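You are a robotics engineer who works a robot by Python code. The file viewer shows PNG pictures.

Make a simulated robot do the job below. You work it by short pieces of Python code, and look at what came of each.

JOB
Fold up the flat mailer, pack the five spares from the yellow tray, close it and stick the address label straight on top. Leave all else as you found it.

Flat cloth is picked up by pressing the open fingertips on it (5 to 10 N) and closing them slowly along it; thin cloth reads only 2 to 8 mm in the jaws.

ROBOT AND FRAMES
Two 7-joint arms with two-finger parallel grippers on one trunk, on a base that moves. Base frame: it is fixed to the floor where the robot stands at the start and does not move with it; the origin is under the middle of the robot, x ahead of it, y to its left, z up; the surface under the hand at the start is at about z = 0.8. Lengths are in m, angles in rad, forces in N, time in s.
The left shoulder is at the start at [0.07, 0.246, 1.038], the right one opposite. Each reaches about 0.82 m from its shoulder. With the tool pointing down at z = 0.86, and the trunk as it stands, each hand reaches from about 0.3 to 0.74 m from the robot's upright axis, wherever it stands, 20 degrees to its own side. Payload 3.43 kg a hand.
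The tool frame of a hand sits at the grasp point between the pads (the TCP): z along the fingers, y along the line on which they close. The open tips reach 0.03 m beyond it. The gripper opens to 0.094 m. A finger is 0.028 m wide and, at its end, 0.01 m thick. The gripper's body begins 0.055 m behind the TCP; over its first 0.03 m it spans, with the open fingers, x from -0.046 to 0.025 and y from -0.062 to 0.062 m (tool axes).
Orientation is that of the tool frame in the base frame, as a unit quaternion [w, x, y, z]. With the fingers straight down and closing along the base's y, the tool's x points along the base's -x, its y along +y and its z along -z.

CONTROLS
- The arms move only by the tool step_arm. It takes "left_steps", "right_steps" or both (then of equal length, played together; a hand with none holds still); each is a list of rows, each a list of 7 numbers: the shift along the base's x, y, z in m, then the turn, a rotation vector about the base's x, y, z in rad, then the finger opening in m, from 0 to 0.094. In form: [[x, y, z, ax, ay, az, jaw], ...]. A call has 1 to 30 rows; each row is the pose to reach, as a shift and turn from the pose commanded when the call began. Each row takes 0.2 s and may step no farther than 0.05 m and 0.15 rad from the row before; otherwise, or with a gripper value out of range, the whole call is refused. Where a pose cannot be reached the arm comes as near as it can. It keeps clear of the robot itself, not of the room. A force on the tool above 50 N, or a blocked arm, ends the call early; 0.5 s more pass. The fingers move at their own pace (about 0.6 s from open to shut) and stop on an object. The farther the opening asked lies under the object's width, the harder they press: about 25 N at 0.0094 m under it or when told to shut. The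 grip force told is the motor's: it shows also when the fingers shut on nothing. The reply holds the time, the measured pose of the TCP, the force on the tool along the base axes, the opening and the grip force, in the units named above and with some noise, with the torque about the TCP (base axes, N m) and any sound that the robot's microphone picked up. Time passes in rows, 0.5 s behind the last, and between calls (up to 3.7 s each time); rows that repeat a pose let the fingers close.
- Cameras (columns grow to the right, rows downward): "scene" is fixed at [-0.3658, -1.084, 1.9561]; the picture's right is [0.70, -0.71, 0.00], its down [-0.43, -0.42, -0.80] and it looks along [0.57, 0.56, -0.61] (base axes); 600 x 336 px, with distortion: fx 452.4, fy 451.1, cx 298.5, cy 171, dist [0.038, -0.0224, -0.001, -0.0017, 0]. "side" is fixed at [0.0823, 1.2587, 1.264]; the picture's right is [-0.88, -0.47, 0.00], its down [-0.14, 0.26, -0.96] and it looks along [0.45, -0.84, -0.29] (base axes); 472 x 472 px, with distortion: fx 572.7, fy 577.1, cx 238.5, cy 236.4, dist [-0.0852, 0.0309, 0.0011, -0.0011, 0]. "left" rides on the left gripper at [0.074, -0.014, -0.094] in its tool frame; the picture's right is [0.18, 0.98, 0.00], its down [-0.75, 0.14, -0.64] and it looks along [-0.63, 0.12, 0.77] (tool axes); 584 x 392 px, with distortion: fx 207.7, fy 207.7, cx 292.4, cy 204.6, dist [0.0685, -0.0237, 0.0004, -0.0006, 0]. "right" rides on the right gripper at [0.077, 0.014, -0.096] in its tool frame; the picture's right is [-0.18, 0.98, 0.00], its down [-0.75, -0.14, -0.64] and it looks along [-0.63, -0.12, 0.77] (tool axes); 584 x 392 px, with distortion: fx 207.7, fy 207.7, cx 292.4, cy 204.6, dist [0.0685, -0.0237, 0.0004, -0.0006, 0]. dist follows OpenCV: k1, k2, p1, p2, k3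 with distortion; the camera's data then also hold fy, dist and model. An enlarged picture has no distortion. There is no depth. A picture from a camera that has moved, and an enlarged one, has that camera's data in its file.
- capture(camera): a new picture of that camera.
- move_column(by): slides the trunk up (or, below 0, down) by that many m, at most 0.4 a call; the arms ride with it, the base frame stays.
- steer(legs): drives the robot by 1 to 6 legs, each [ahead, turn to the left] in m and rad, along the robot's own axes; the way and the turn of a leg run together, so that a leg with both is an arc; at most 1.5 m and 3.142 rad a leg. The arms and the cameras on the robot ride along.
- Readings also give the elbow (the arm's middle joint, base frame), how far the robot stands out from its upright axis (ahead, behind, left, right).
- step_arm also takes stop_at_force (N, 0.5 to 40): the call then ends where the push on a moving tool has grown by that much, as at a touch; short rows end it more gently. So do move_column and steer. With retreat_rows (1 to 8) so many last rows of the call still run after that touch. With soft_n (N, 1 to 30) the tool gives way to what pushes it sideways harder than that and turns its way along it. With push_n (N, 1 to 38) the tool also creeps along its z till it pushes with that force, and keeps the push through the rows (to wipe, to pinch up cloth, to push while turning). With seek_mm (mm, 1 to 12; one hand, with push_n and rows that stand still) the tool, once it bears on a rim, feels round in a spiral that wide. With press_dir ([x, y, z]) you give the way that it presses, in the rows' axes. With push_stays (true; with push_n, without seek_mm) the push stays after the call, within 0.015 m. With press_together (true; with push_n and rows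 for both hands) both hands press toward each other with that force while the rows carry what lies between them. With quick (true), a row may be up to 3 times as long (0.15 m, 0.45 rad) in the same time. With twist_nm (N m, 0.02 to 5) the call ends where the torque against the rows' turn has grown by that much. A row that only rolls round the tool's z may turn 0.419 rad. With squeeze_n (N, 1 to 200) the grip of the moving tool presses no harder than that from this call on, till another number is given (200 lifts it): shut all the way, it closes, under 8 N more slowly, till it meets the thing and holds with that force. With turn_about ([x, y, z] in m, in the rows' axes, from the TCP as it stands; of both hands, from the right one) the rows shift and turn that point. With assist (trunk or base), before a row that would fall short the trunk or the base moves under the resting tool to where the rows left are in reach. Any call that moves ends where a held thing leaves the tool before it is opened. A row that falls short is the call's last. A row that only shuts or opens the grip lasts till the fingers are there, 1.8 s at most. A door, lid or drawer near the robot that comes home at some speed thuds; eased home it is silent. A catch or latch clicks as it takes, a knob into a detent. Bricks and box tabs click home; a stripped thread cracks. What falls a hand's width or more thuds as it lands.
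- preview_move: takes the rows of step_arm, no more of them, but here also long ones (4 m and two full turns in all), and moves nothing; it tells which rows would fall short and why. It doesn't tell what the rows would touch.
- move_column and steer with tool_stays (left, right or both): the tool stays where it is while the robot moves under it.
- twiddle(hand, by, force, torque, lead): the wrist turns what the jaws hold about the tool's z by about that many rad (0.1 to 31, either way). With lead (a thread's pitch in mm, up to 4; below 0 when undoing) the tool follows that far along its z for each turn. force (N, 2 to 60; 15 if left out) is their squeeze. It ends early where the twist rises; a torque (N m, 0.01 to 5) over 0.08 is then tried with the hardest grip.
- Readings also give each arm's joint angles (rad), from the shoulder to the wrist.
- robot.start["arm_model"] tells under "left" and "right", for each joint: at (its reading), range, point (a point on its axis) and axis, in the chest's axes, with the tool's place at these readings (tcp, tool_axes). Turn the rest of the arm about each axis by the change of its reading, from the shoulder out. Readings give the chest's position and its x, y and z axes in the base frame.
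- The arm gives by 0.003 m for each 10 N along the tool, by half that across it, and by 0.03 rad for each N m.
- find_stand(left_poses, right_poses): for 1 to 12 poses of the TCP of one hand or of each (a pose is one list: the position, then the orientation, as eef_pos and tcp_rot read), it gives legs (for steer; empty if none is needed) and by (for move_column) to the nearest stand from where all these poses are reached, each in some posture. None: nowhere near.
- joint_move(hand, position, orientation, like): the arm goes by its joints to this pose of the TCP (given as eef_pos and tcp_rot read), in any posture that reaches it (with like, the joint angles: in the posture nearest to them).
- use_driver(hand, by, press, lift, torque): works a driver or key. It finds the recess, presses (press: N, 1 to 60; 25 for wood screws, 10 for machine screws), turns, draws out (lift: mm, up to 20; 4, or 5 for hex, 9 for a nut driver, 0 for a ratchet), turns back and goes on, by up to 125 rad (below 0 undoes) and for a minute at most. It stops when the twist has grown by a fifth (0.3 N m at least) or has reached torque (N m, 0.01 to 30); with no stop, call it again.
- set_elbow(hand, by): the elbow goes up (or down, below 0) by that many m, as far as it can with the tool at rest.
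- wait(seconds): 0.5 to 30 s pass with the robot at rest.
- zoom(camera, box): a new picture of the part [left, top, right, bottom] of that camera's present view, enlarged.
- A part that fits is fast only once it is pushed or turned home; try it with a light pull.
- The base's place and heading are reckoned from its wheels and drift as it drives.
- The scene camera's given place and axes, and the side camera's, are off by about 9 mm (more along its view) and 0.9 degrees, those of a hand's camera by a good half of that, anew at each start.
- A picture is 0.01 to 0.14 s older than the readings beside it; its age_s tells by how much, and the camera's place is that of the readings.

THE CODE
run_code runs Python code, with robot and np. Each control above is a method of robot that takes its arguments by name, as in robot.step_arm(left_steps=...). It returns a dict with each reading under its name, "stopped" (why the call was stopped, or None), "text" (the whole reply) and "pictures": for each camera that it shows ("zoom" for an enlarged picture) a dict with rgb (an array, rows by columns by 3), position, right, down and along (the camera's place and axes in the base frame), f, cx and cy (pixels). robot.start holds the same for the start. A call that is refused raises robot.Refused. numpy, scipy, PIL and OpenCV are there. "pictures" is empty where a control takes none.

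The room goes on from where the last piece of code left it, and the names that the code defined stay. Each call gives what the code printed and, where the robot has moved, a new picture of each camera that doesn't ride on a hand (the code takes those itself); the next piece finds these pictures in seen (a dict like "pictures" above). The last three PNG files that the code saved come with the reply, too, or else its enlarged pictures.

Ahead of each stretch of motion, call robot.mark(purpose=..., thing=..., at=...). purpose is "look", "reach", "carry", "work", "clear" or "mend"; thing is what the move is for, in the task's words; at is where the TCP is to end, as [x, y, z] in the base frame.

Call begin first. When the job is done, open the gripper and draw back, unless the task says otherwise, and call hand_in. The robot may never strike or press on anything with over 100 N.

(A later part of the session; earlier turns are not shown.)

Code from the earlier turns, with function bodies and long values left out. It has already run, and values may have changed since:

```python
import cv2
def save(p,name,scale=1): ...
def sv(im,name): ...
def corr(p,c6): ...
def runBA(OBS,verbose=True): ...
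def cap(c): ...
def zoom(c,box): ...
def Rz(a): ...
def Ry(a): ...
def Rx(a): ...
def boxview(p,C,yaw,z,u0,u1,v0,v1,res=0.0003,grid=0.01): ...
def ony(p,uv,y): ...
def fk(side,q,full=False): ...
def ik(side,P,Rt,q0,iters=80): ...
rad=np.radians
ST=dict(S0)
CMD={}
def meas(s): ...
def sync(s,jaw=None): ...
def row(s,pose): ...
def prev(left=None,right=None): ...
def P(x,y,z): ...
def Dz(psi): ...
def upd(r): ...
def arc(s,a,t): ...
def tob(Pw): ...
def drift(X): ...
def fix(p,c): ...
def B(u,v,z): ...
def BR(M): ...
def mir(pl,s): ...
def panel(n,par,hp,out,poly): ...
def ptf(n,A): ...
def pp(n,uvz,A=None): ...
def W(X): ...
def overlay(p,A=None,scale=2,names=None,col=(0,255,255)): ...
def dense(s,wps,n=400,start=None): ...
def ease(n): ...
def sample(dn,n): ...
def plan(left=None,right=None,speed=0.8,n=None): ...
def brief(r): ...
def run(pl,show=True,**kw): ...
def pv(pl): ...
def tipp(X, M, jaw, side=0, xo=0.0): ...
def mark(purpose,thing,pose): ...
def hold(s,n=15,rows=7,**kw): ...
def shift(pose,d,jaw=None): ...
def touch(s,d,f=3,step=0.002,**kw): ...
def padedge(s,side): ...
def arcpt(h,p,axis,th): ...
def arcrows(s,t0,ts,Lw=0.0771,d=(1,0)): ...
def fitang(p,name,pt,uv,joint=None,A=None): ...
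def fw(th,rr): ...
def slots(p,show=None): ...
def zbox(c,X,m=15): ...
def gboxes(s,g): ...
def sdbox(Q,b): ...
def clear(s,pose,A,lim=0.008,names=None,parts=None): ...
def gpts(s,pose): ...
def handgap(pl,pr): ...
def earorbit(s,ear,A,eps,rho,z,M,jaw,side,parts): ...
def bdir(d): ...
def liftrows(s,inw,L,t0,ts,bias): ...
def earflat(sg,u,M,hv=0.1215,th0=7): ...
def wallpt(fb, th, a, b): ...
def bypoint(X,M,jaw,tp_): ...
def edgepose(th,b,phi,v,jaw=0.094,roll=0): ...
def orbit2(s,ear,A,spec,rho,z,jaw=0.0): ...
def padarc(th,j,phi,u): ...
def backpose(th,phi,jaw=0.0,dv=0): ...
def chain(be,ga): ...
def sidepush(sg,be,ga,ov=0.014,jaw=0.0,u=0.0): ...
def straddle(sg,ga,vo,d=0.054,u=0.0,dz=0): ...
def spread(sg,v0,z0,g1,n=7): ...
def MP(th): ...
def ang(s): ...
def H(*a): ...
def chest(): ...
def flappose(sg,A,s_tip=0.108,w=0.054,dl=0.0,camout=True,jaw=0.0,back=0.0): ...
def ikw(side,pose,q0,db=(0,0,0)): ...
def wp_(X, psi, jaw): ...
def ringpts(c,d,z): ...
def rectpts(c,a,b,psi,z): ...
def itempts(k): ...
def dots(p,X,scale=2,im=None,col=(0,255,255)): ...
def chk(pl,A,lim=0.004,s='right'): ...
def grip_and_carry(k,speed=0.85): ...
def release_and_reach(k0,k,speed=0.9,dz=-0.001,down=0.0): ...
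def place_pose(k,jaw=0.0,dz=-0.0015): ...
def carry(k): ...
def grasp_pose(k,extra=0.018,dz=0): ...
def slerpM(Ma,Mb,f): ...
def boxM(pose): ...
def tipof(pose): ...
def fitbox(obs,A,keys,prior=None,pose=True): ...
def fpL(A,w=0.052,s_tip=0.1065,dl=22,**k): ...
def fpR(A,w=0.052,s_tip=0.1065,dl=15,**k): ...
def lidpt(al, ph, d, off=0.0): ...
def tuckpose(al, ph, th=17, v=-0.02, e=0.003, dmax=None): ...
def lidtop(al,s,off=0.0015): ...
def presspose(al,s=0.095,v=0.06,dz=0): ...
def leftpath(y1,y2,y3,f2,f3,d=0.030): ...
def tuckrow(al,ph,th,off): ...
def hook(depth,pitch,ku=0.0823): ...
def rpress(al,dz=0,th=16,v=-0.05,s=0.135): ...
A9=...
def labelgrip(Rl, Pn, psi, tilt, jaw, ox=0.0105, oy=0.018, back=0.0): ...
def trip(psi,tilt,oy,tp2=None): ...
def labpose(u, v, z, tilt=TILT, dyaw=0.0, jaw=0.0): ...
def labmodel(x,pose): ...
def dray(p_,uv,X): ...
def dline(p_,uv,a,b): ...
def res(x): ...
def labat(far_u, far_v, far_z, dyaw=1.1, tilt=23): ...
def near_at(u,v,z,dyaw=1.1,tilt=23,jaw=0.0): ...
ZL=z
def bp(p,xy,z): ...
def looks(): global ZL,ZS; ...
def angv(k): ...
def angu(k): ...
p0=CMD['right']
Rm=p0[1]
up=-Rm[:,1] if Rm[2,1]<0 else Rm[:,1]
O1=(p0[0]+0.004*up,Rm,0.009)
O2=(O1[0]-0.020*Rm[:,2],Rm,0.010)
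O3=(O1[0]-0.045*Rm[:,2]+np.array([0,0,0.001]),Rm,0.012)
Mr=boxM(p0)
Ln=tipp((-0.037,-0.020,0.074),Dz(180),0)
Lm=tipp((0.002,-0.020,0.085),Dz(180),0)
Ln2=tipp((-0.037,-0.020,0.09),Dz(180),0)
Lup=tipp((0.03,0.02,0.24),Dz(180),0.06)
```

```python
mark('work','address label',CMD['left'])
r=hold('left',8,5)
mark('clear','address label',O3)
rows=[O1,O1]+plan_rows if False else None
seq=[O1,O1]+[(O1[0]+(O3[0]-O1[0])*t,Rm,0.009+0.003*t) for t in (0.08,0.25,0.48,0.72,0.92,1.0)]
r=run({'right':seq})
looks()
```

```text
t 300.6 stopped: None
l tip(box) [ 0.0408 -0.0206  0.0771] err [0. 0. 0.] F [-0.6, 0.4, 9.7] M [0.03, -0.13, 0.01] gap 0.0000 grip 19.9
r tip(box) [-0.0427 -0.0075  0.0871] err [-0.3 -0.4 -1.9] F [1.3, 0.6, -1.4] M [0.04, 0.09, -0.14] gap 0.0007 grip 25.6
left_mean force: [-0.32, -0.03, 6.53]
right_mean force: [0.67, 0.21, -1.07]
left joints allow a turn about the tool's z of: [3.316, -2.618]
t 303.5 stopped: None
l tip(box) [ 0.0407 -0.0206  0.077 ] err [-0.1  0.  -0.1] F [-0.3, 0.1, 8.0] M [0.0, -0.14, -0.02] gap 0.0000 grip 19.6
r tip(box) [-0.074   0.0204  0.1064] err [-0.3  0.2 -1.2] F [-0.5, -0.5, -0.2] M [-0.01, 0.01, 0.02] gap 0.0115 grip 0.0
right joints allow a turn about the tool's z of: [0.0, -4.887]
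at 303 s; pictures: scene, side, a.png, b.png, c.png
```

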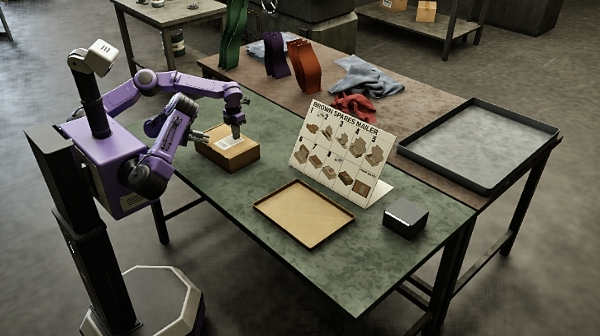

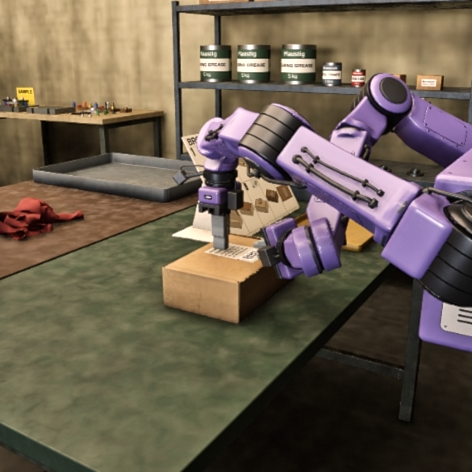

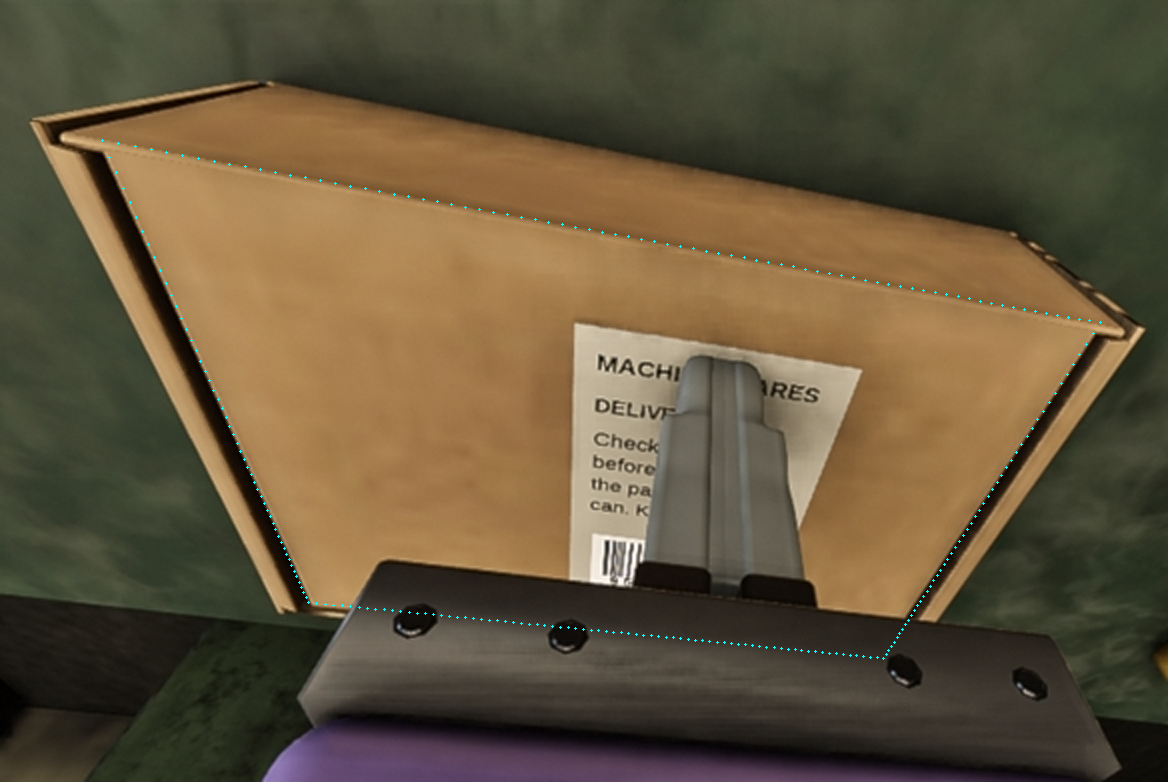

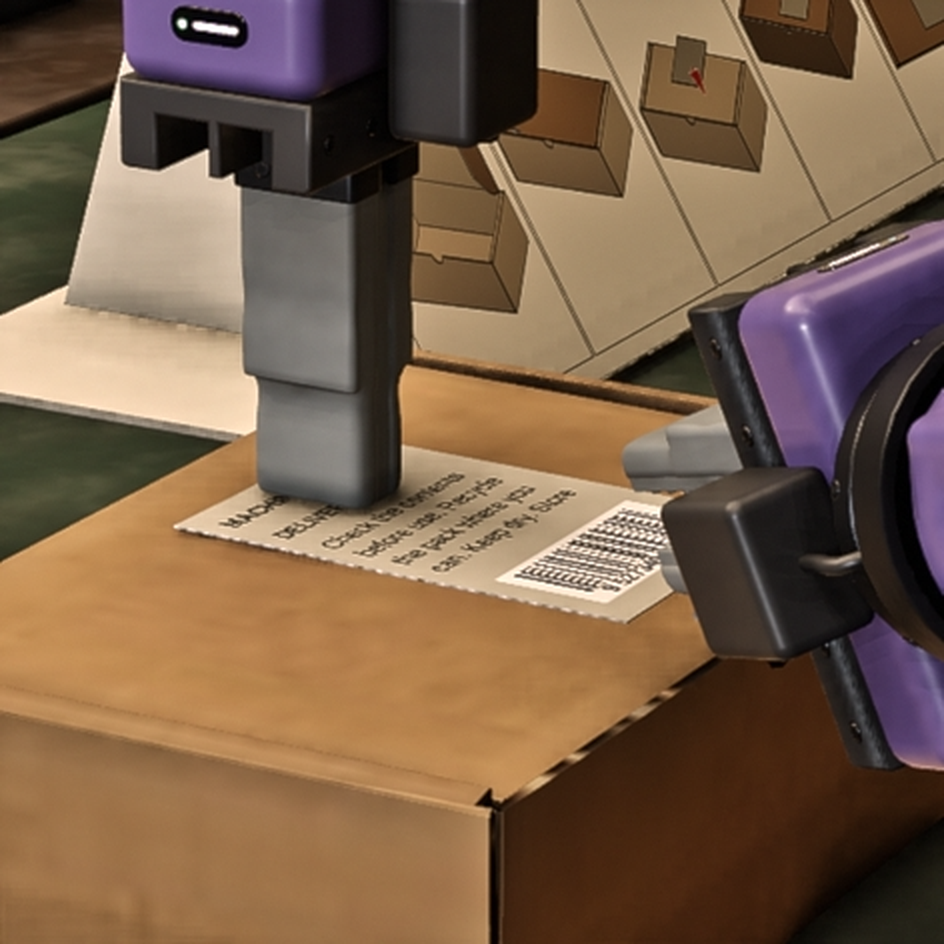

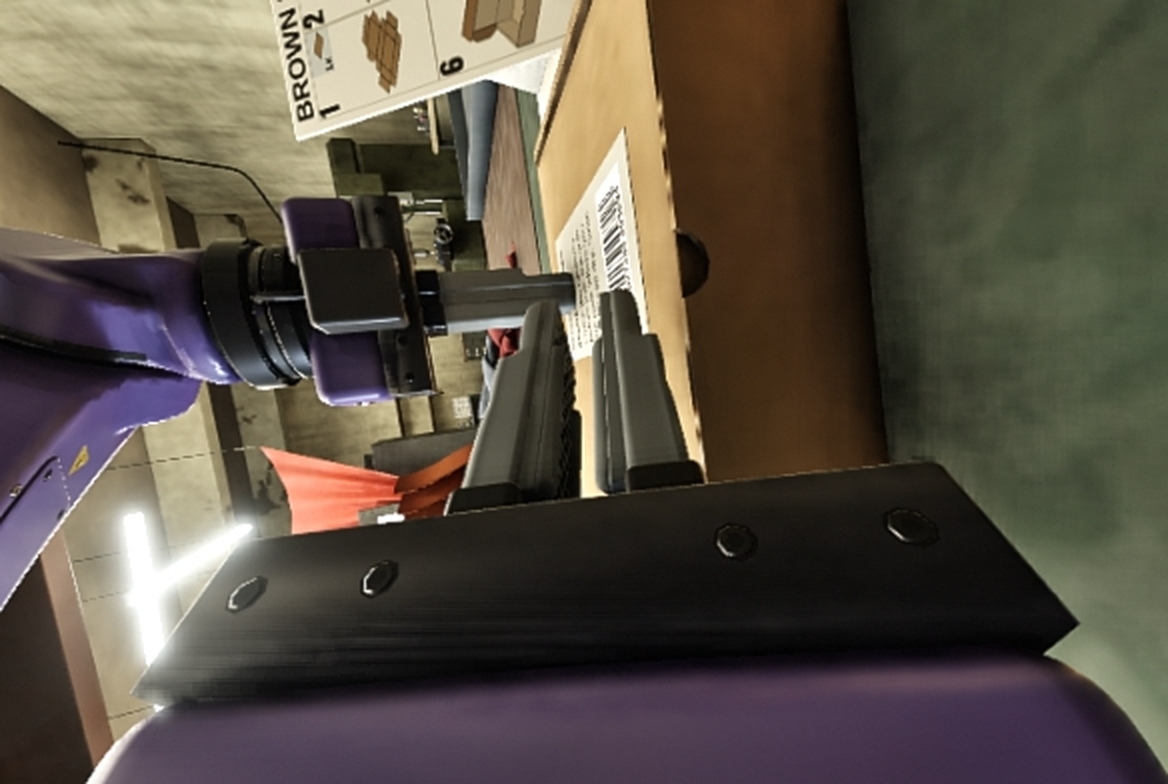

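```python
sync('left'); CMD['left']=shift(CMD['left'],(0,0,-0.0033))
O4=tipp((-0.15,-0.08,0.135),Mr,0.07)
Lw=[tipp((0.0405,-0.0205,0.083),Dz(180),0),tipp((0.022,-0.020,0.088),Dz(180),0),tipp((0.004,-0.020,0.084),Dz(180),0),tipp((0.003,-0.020,0.079),Dz(180),0)]
pl=plan(left=Lw,right=[shift(CMD['right'],(-0.03,-0.008,0.015),0.025),O4],n=8)
print(pv(pl),chk(pl,A9,0.003))
mark('reach','address label',Lw[-1])
r=run(pl)
mark('work','address label',tipp((0.003,-0.020,0.0755),Dz(180),0))
r=run({'left':[CMD['left']]*7},push_n=9)
looks()
```

```text
every row is in reach []
t 306.6 stopped: None
l tip(box) [ 0.0039 -0.0207  0.0804] err [ 1.  -0.8  1.4] F [0.2, -0.5, -0.7] M [0.01, 0.02, 0.0] gap 0.0000 grip 19.7
r tip(box) [-0.1514 -0.0807  0.1327] err [-1.4 -0.7 -2.1] F [0.4, -0.4, -0.3] M [-0.02, -0.01, -0.01] gap 0.0694 grip 0.1
left joints allow a turn about the tool's z of: [3.491, -2.618]
right joints allow a turn about the tool's z of: [1.571, -5.061]
t 308.2 stopped: None
l tip(box) [ 0.0035 -0.0207  0.076 ] err [0. 0. 0.] F [-0.2, -0.2, 6.8] M [-0.03, -0.09, 0.02] gap 0.0000 grip 19.5
r tip(box) [-0.1513 -0.0807  0.1318] err [-1.4 -0.7 -3.1] F [0.0, -0.8, -0.8] M [-0.01, 0.02, -0.01] gap 0.0694 grip 0.1
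left_mean force: [0.11, 0.42, 6.59]
right_mean force: [0.04, 0.04, -0.04]
left joints allow a turn about the tool's z of: [3.491, -2.443]
at 308 s; pictures: scene, side, a.png, b.png, c.png
```

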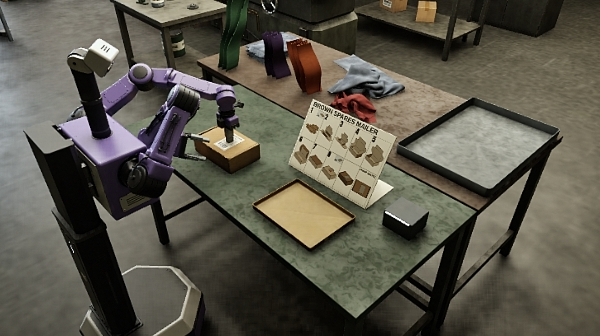

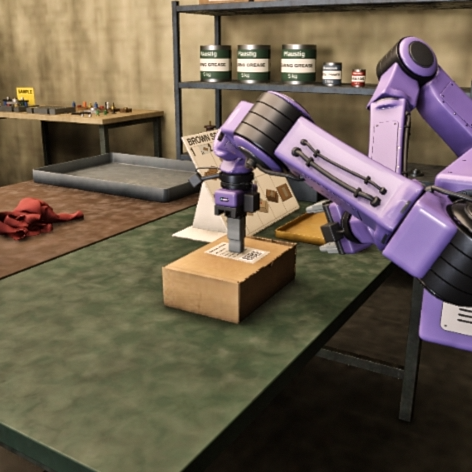

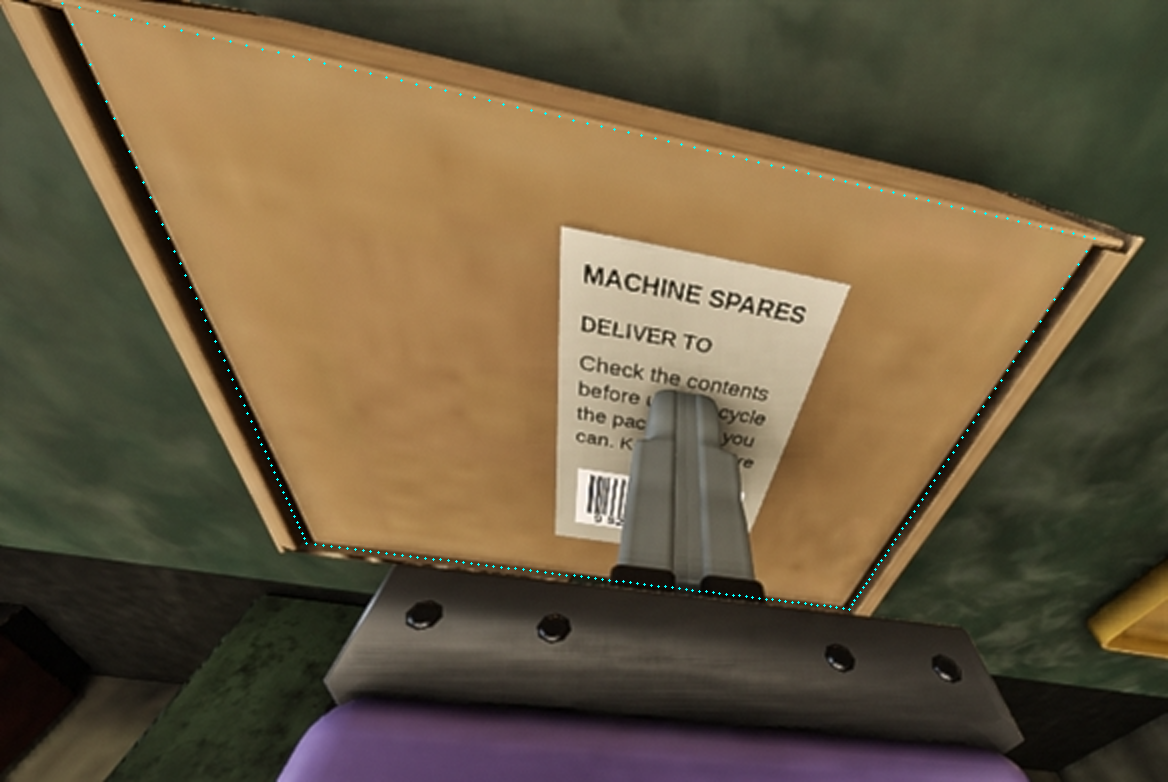

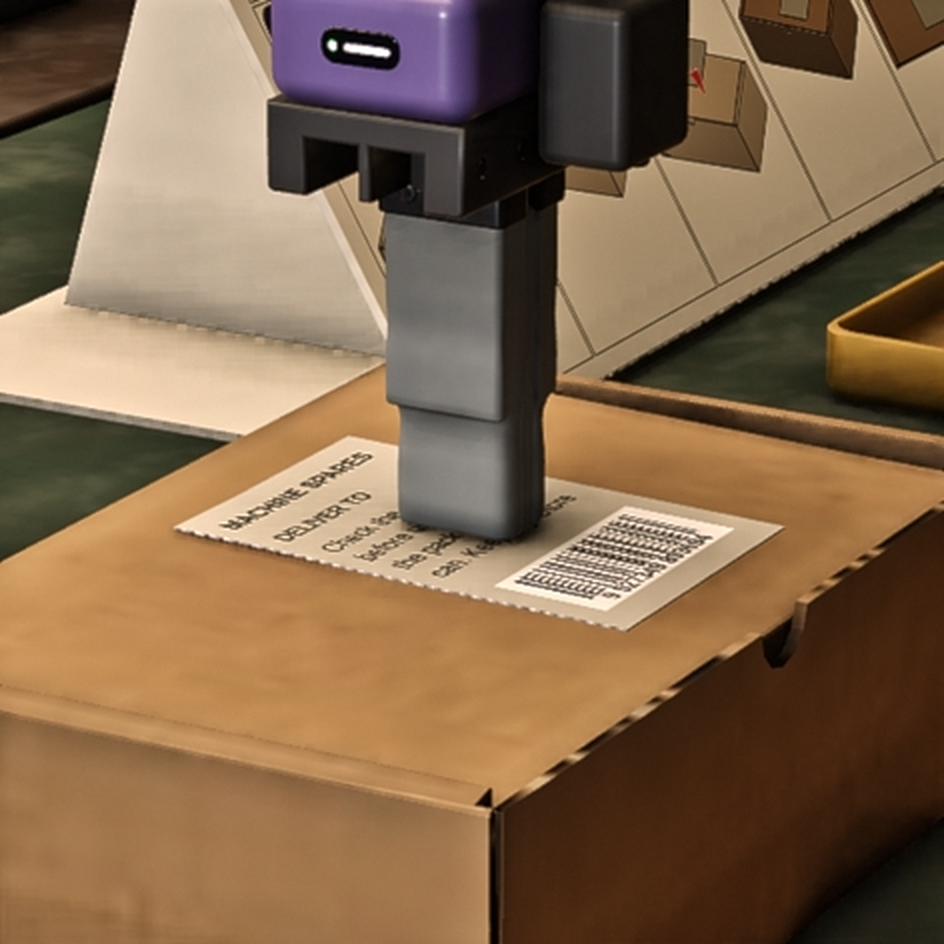

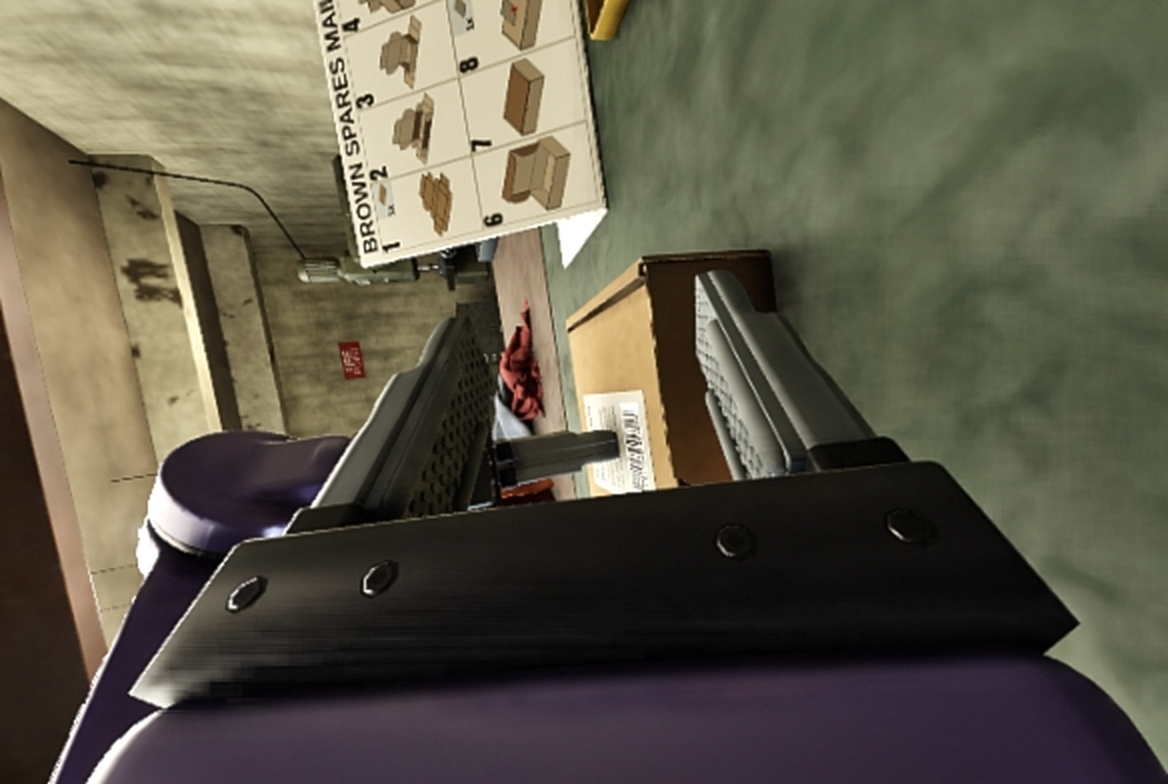

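```python
sync('left'); CMD['left']=shift(CMD['left'],(0,0,-0.0029))
Lw=[tipp((0.003,-0.0205,0.082),Dz(180),0),tipp((-0.016,-0.020,0.087),Dz(180),0),tipp((-0.035,-0.020,0.082),Dz(180),0),tipp((-0.036,-0.020,0.077),Dz(180),0)]
pl=plan(left=Lw,n=6); print(pv(pl))
mark('reach','address label',Lw[-1])
r=run(pl)
mark('work','address label',tipp((-0.036,-0.020,0.0745),Dz(180),0))
r=run({'left':[CMD['left']]*8},push_n=9)
looks()
```

```text
every row is in reach
t 309.8 stopped: None
l tip(box) [-0.0381 -0.02    0.0745] err [-2.   0.1 -2.5] F [0.6, -0.4, -1.0] M [0.02, -0.04, -0.03] gap 0.0000 grip 19.7
r tip(box) [-0.151  -0.0806  0.1325] err [-1.1 -0.6 -2.4] F [0.4, 0.1, -0.2] M [-0.05, -0.01, -0.02] gap 0.0694 grip 0.0
left joints allow a turn about the tool's z of: [3.665, -2.443]
t 311.6 stopped: None
l tip(box) [-0.0361 -0.0192  0.0752] err [0. 0. 0.] F [0.4, 1.1, 8.2] M [0.01, -0.09, 0.03] gap 0.0000 grip 19.4
r tip(box) [-0.1516 -0.0798  0.1328] err [-1.7  0.2 -2.1] F [0.0, -0.5, -0.4] M [0.03, -0.02, 0.02] gap 0.0694 grip 0.1
left_mean force: [-0.08, 0.58, 8.02]
right_mean force: [-0.04, -0.11, 0.21]
left joints allow a turn about the tool's z of: [3.665, -2.443]
at 312 s; pictures: scene, side, a.png, b.png, c.png
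```

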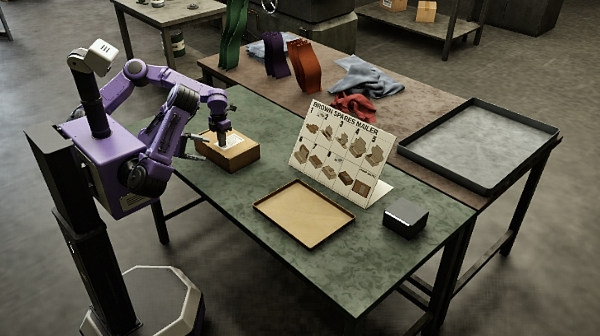

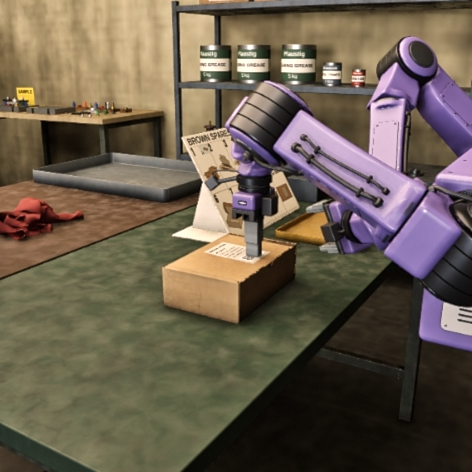

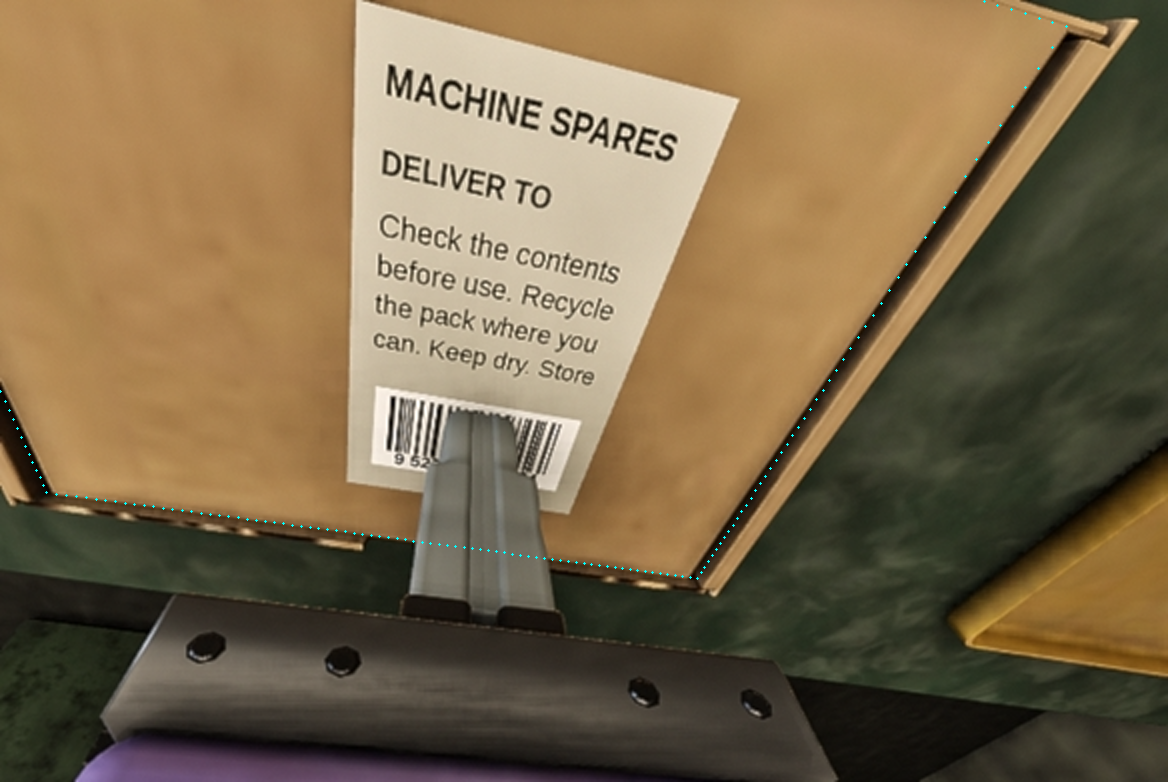

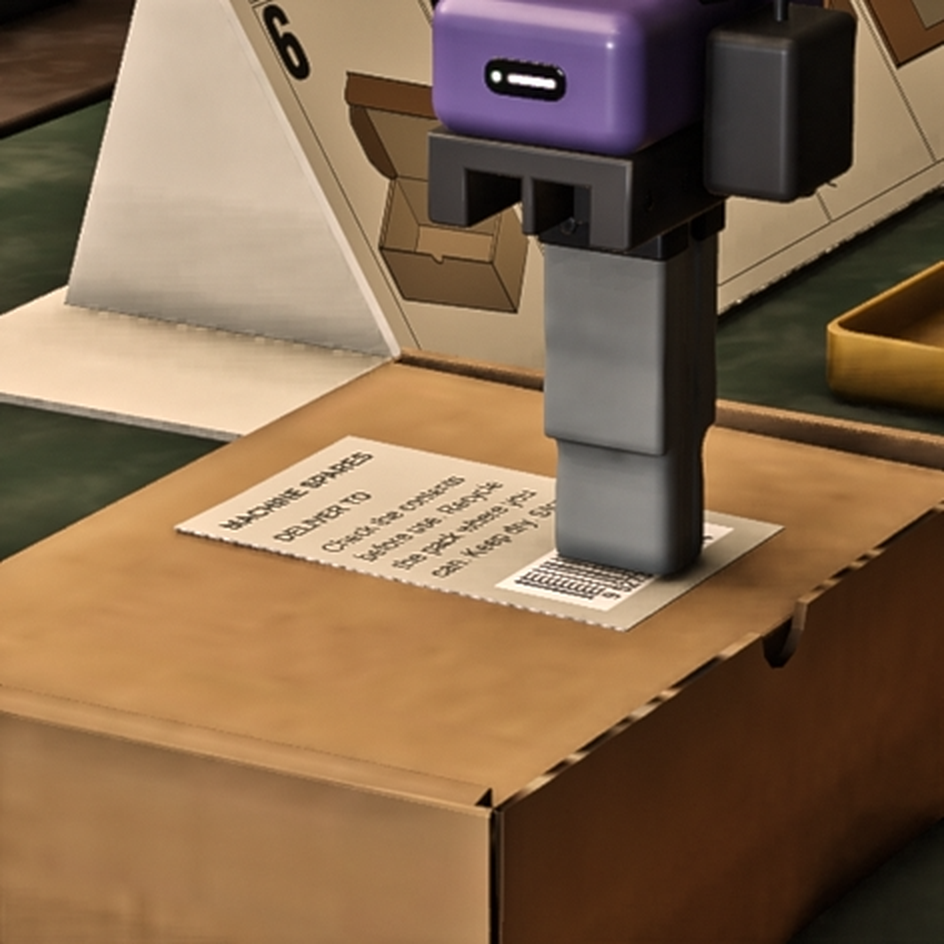

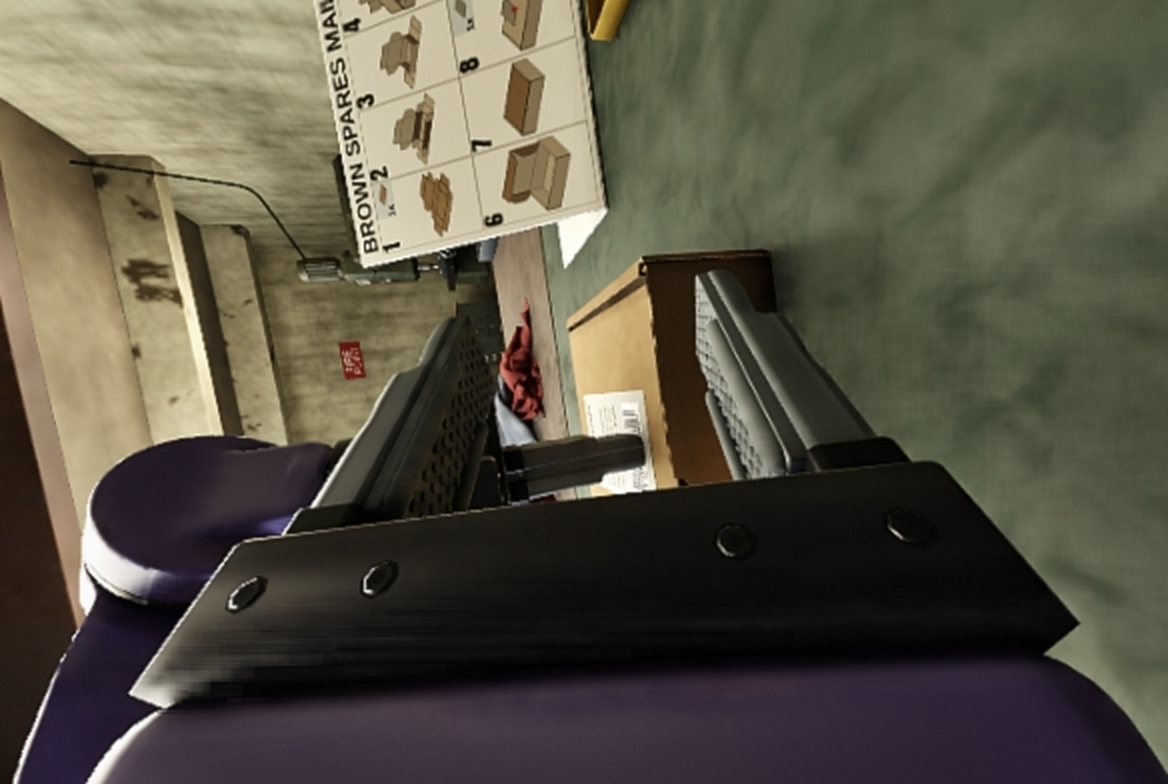

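```python
sync('left'); CMD['left']=shift(CMD['left'],(0,0,-0.0034))
LF=tipp((0.015,0.05,0.23),Dz(180),0.08)
Lw=[tipp((-0.036,-0.019,0.095),Dz(180),0.0),LF]
best=None
for tip in [(-0.16,-0.10,0.18),(-0.155,-0.09,0.18),(-0.15,-0.08,0.19),(-0.145,-0.08,0.19)]:
    RF=tipp(tip,Mr,0.08); pl=plan(left=Lw,right=[RF],speed=0.6); t=pv(pl); print(tip,len(pl['left']),t,min(handgap(a_,b_)[0] for a_,b_ in zip(pl['left'],pl['right'])))
    if t.startswith('every row'): best=pl; break
if best is None: best=plan(left=Lw,speed=0.6)
mark('clear','mailer',LF)
r=run(best)
looks()
```

```text
(-0.16, -0.1, 0.18) 8 every row is in reach 48.2
t 314.0 stopped: None
l tip(box) [0.0147 0.0502 0.231 ] err [-0.2  0.3  1. ] F [0.2, 0.7, 0.2] M [-0.02, -0.01, 0.01] gap 0.0802 grip 0.0
r tip(box) [-0.1599 -0.1002  0.1792] err [ 0.1 -0.3 -0.6] F [0.7, 0.6, -0.4] M [-0.01, 0.01, 0.01] gap 0.0800 grip 0.2
left joints allow a turn about the tool's z of: [3.142, -2.967]
right joints allow a turn about the tool's z of: [1.745, -5.061]
at 314 s; pictures: scene, side, a.png, b.png, c.png
```

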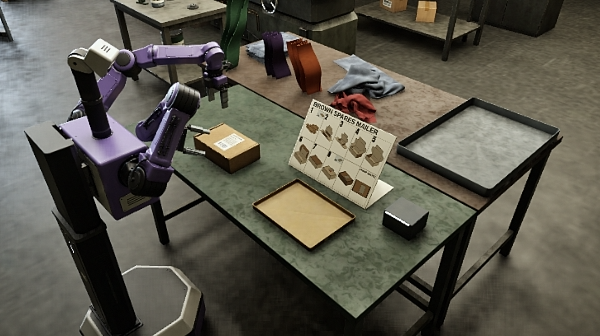

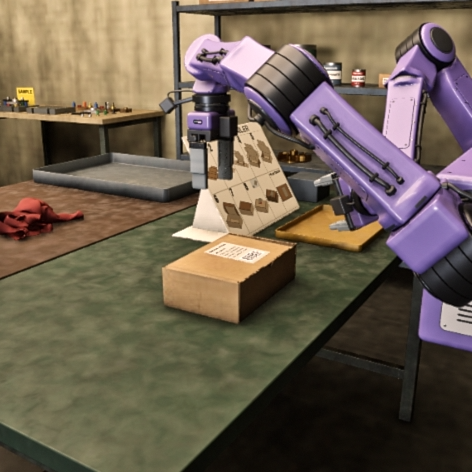

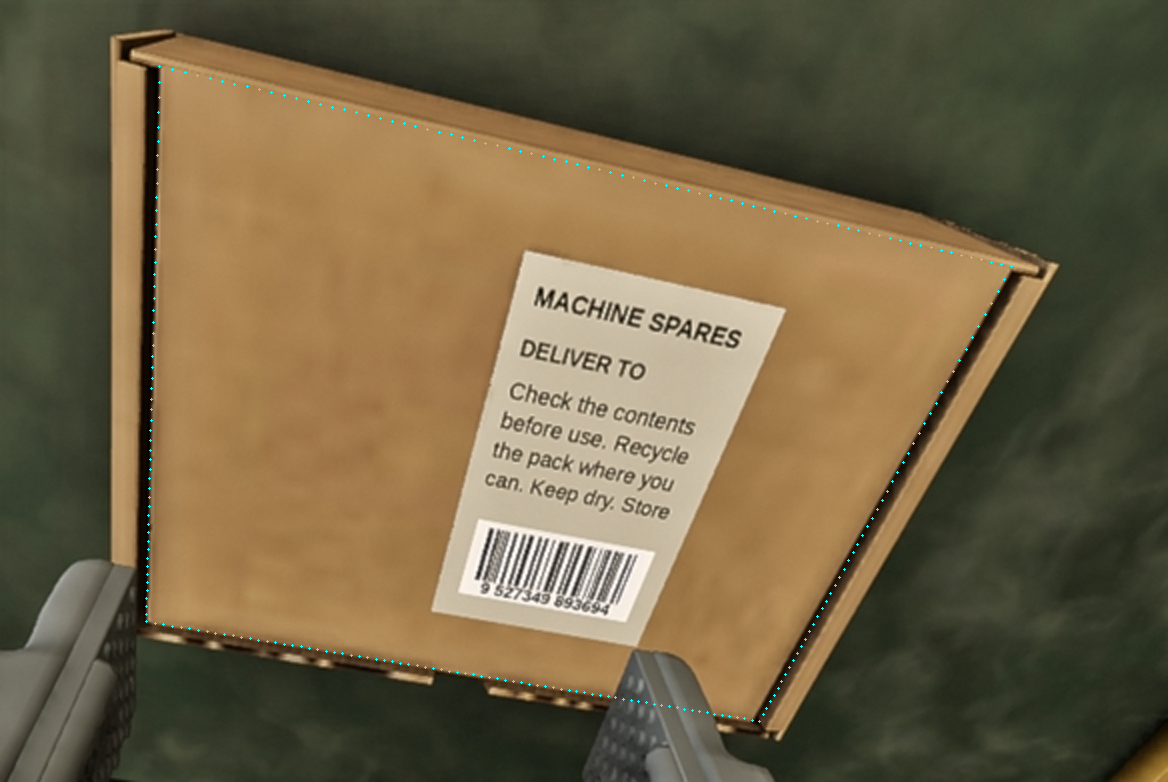

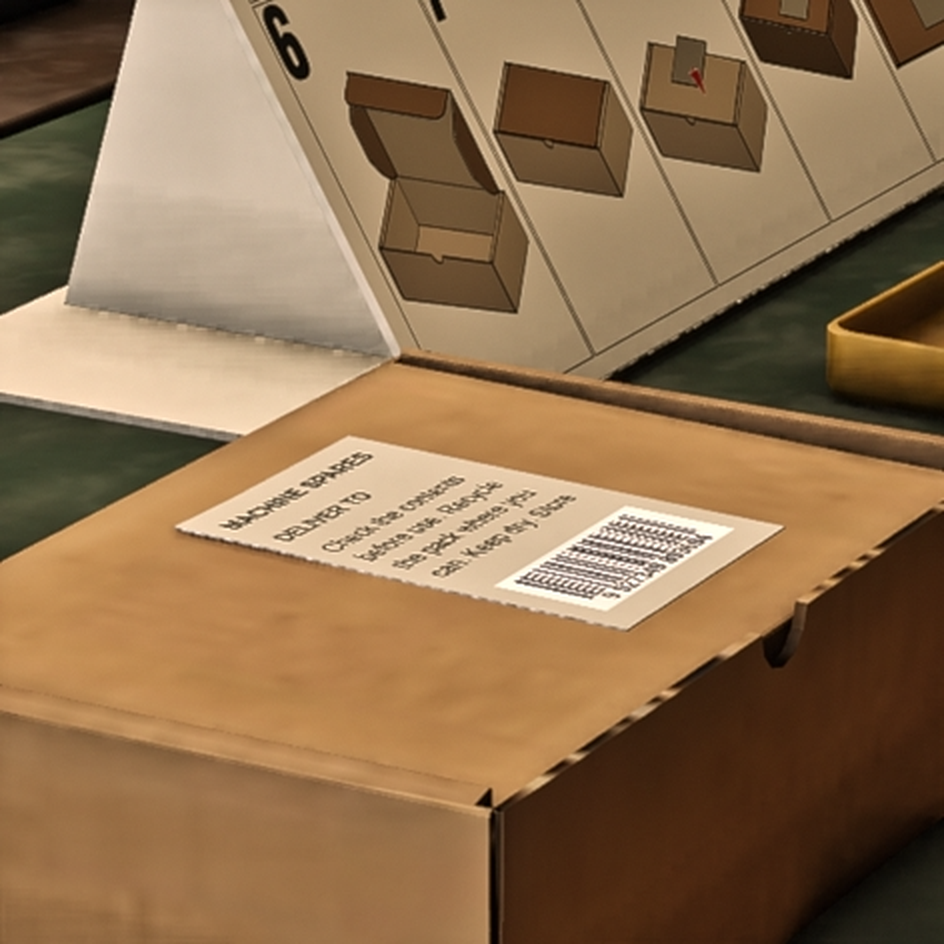

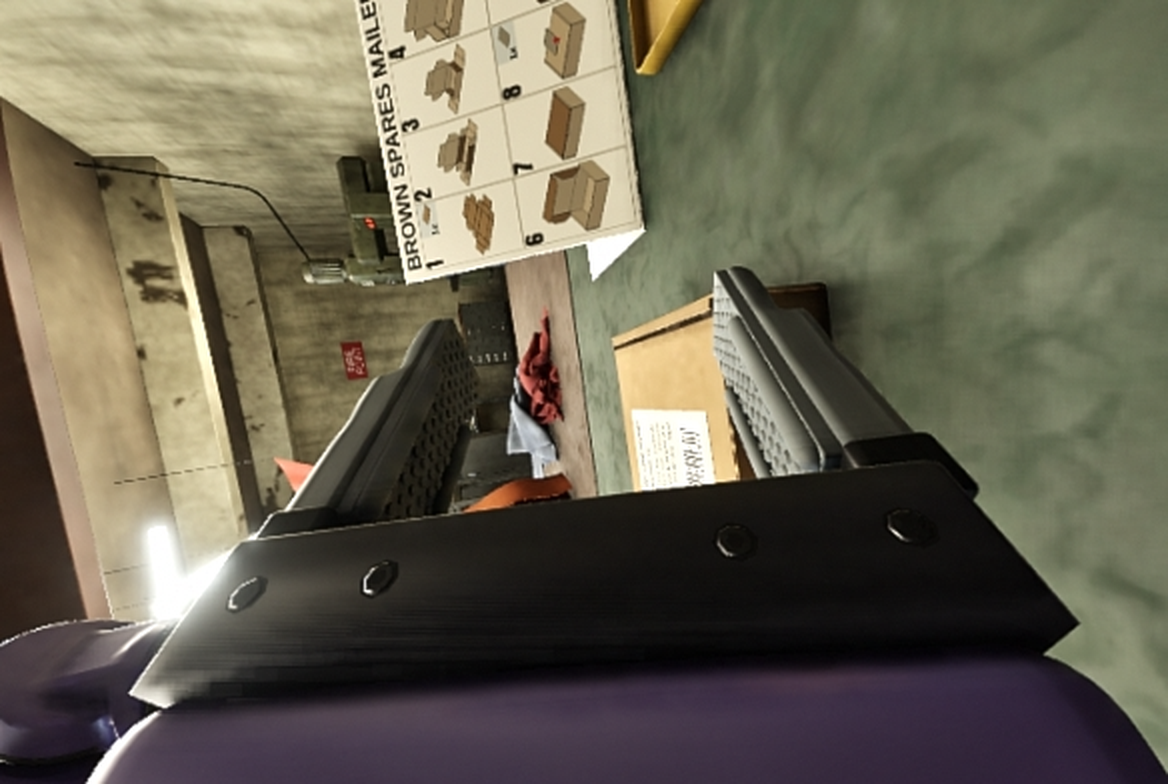

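```python
c=bp(ZL,[[525,250],[786,309]],0.078); d=bp(ZL,[[431,611],[637,647]],0.0745)
print(c.round(4),d.round(4),'far edge',angv(c),'near',angv(d),'sides',angu(np.array([c[0],d[0]])),angu(np.array([c[1],d[1]])))
k=bp(ZL,[[111,37],[1058,264]],0.079); print('box back',angv(k),k.mean(0).round(4))
k=bp(ZL,[[1058,264],[779,740]],0.079); print('box right',angu(k),k.round(4))
s0=robot.start['pictures']['scene']['rgb']; s1=cap('scene')['rgb']
sv(cv2.resize(np.vstack([s0,s1]),None,fx=1.7,fy=1.7,interpolation=cv2.INTER_CUBIC),'a.png')
s0=robot.start['pictures']['side']['rgb']; s1=cap('side')['rgb']
sv(cv2.resize(np.hstack([s0,s1]),None,fx=1.4,fy=1.4,interpolation=cv2.INTER_CUBIC),'b.png')
z=zbox('scene',np.array([[u,v,h] for u in(-.085,.085) for v in(-.13,.13) for h in(0,.08)]),6); save(z,'c.png',2)
```

```text
[[ 0.0603  0.0175  0.078 ]
 [ 0.06   -0.0582  0.078 ]] [[-0.0529  0.0181  0.0745]
 [-0.0533 -0.0579  0.0745]] far edge -0.2 near -0.3 sides -0.29 -0.12
box back -0.1 [0.0845 0.0008 0.079 ]
box right -0.23 [[ 0.0843 -0.125   0.079 ]
 [-0.0799 -0.1243  0.079 ]]
at 314 s; pictures: a.png, b.png, c.png
```

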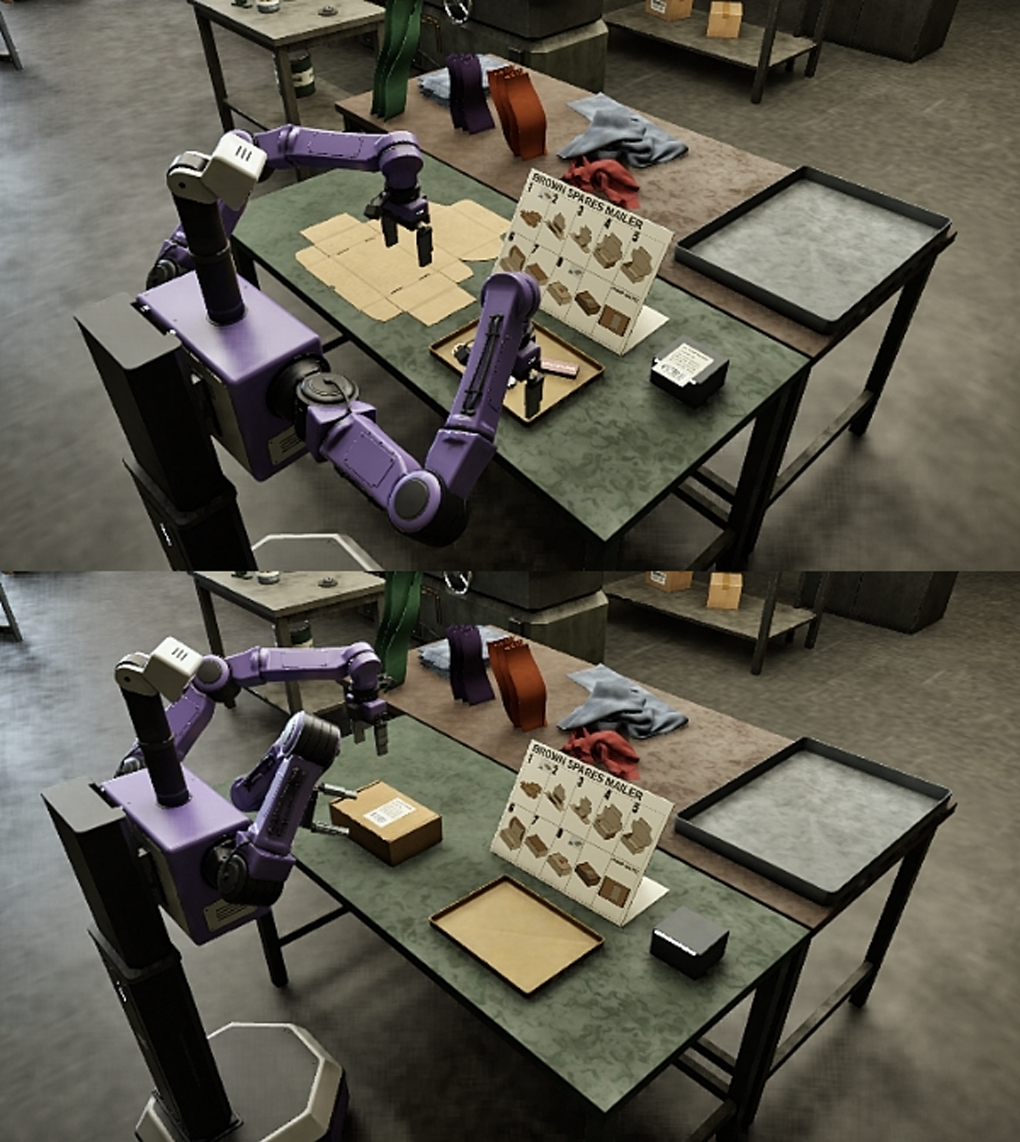

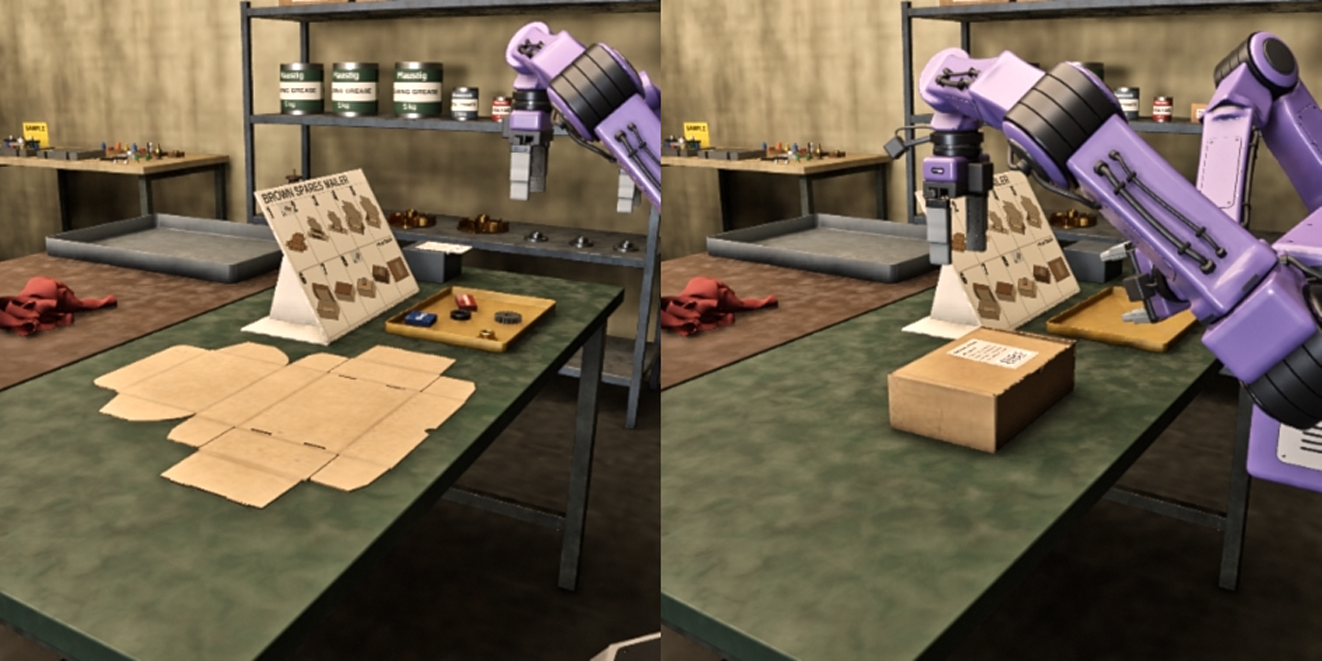

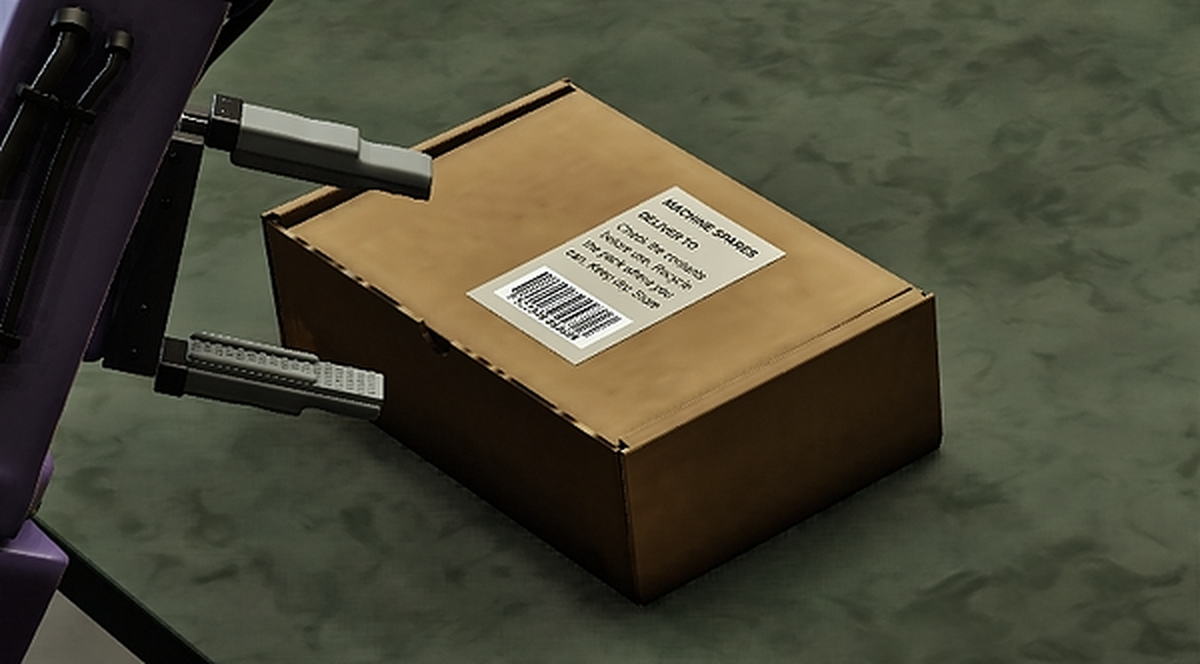

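Request:
hand_in()

```text
Handed in.
```

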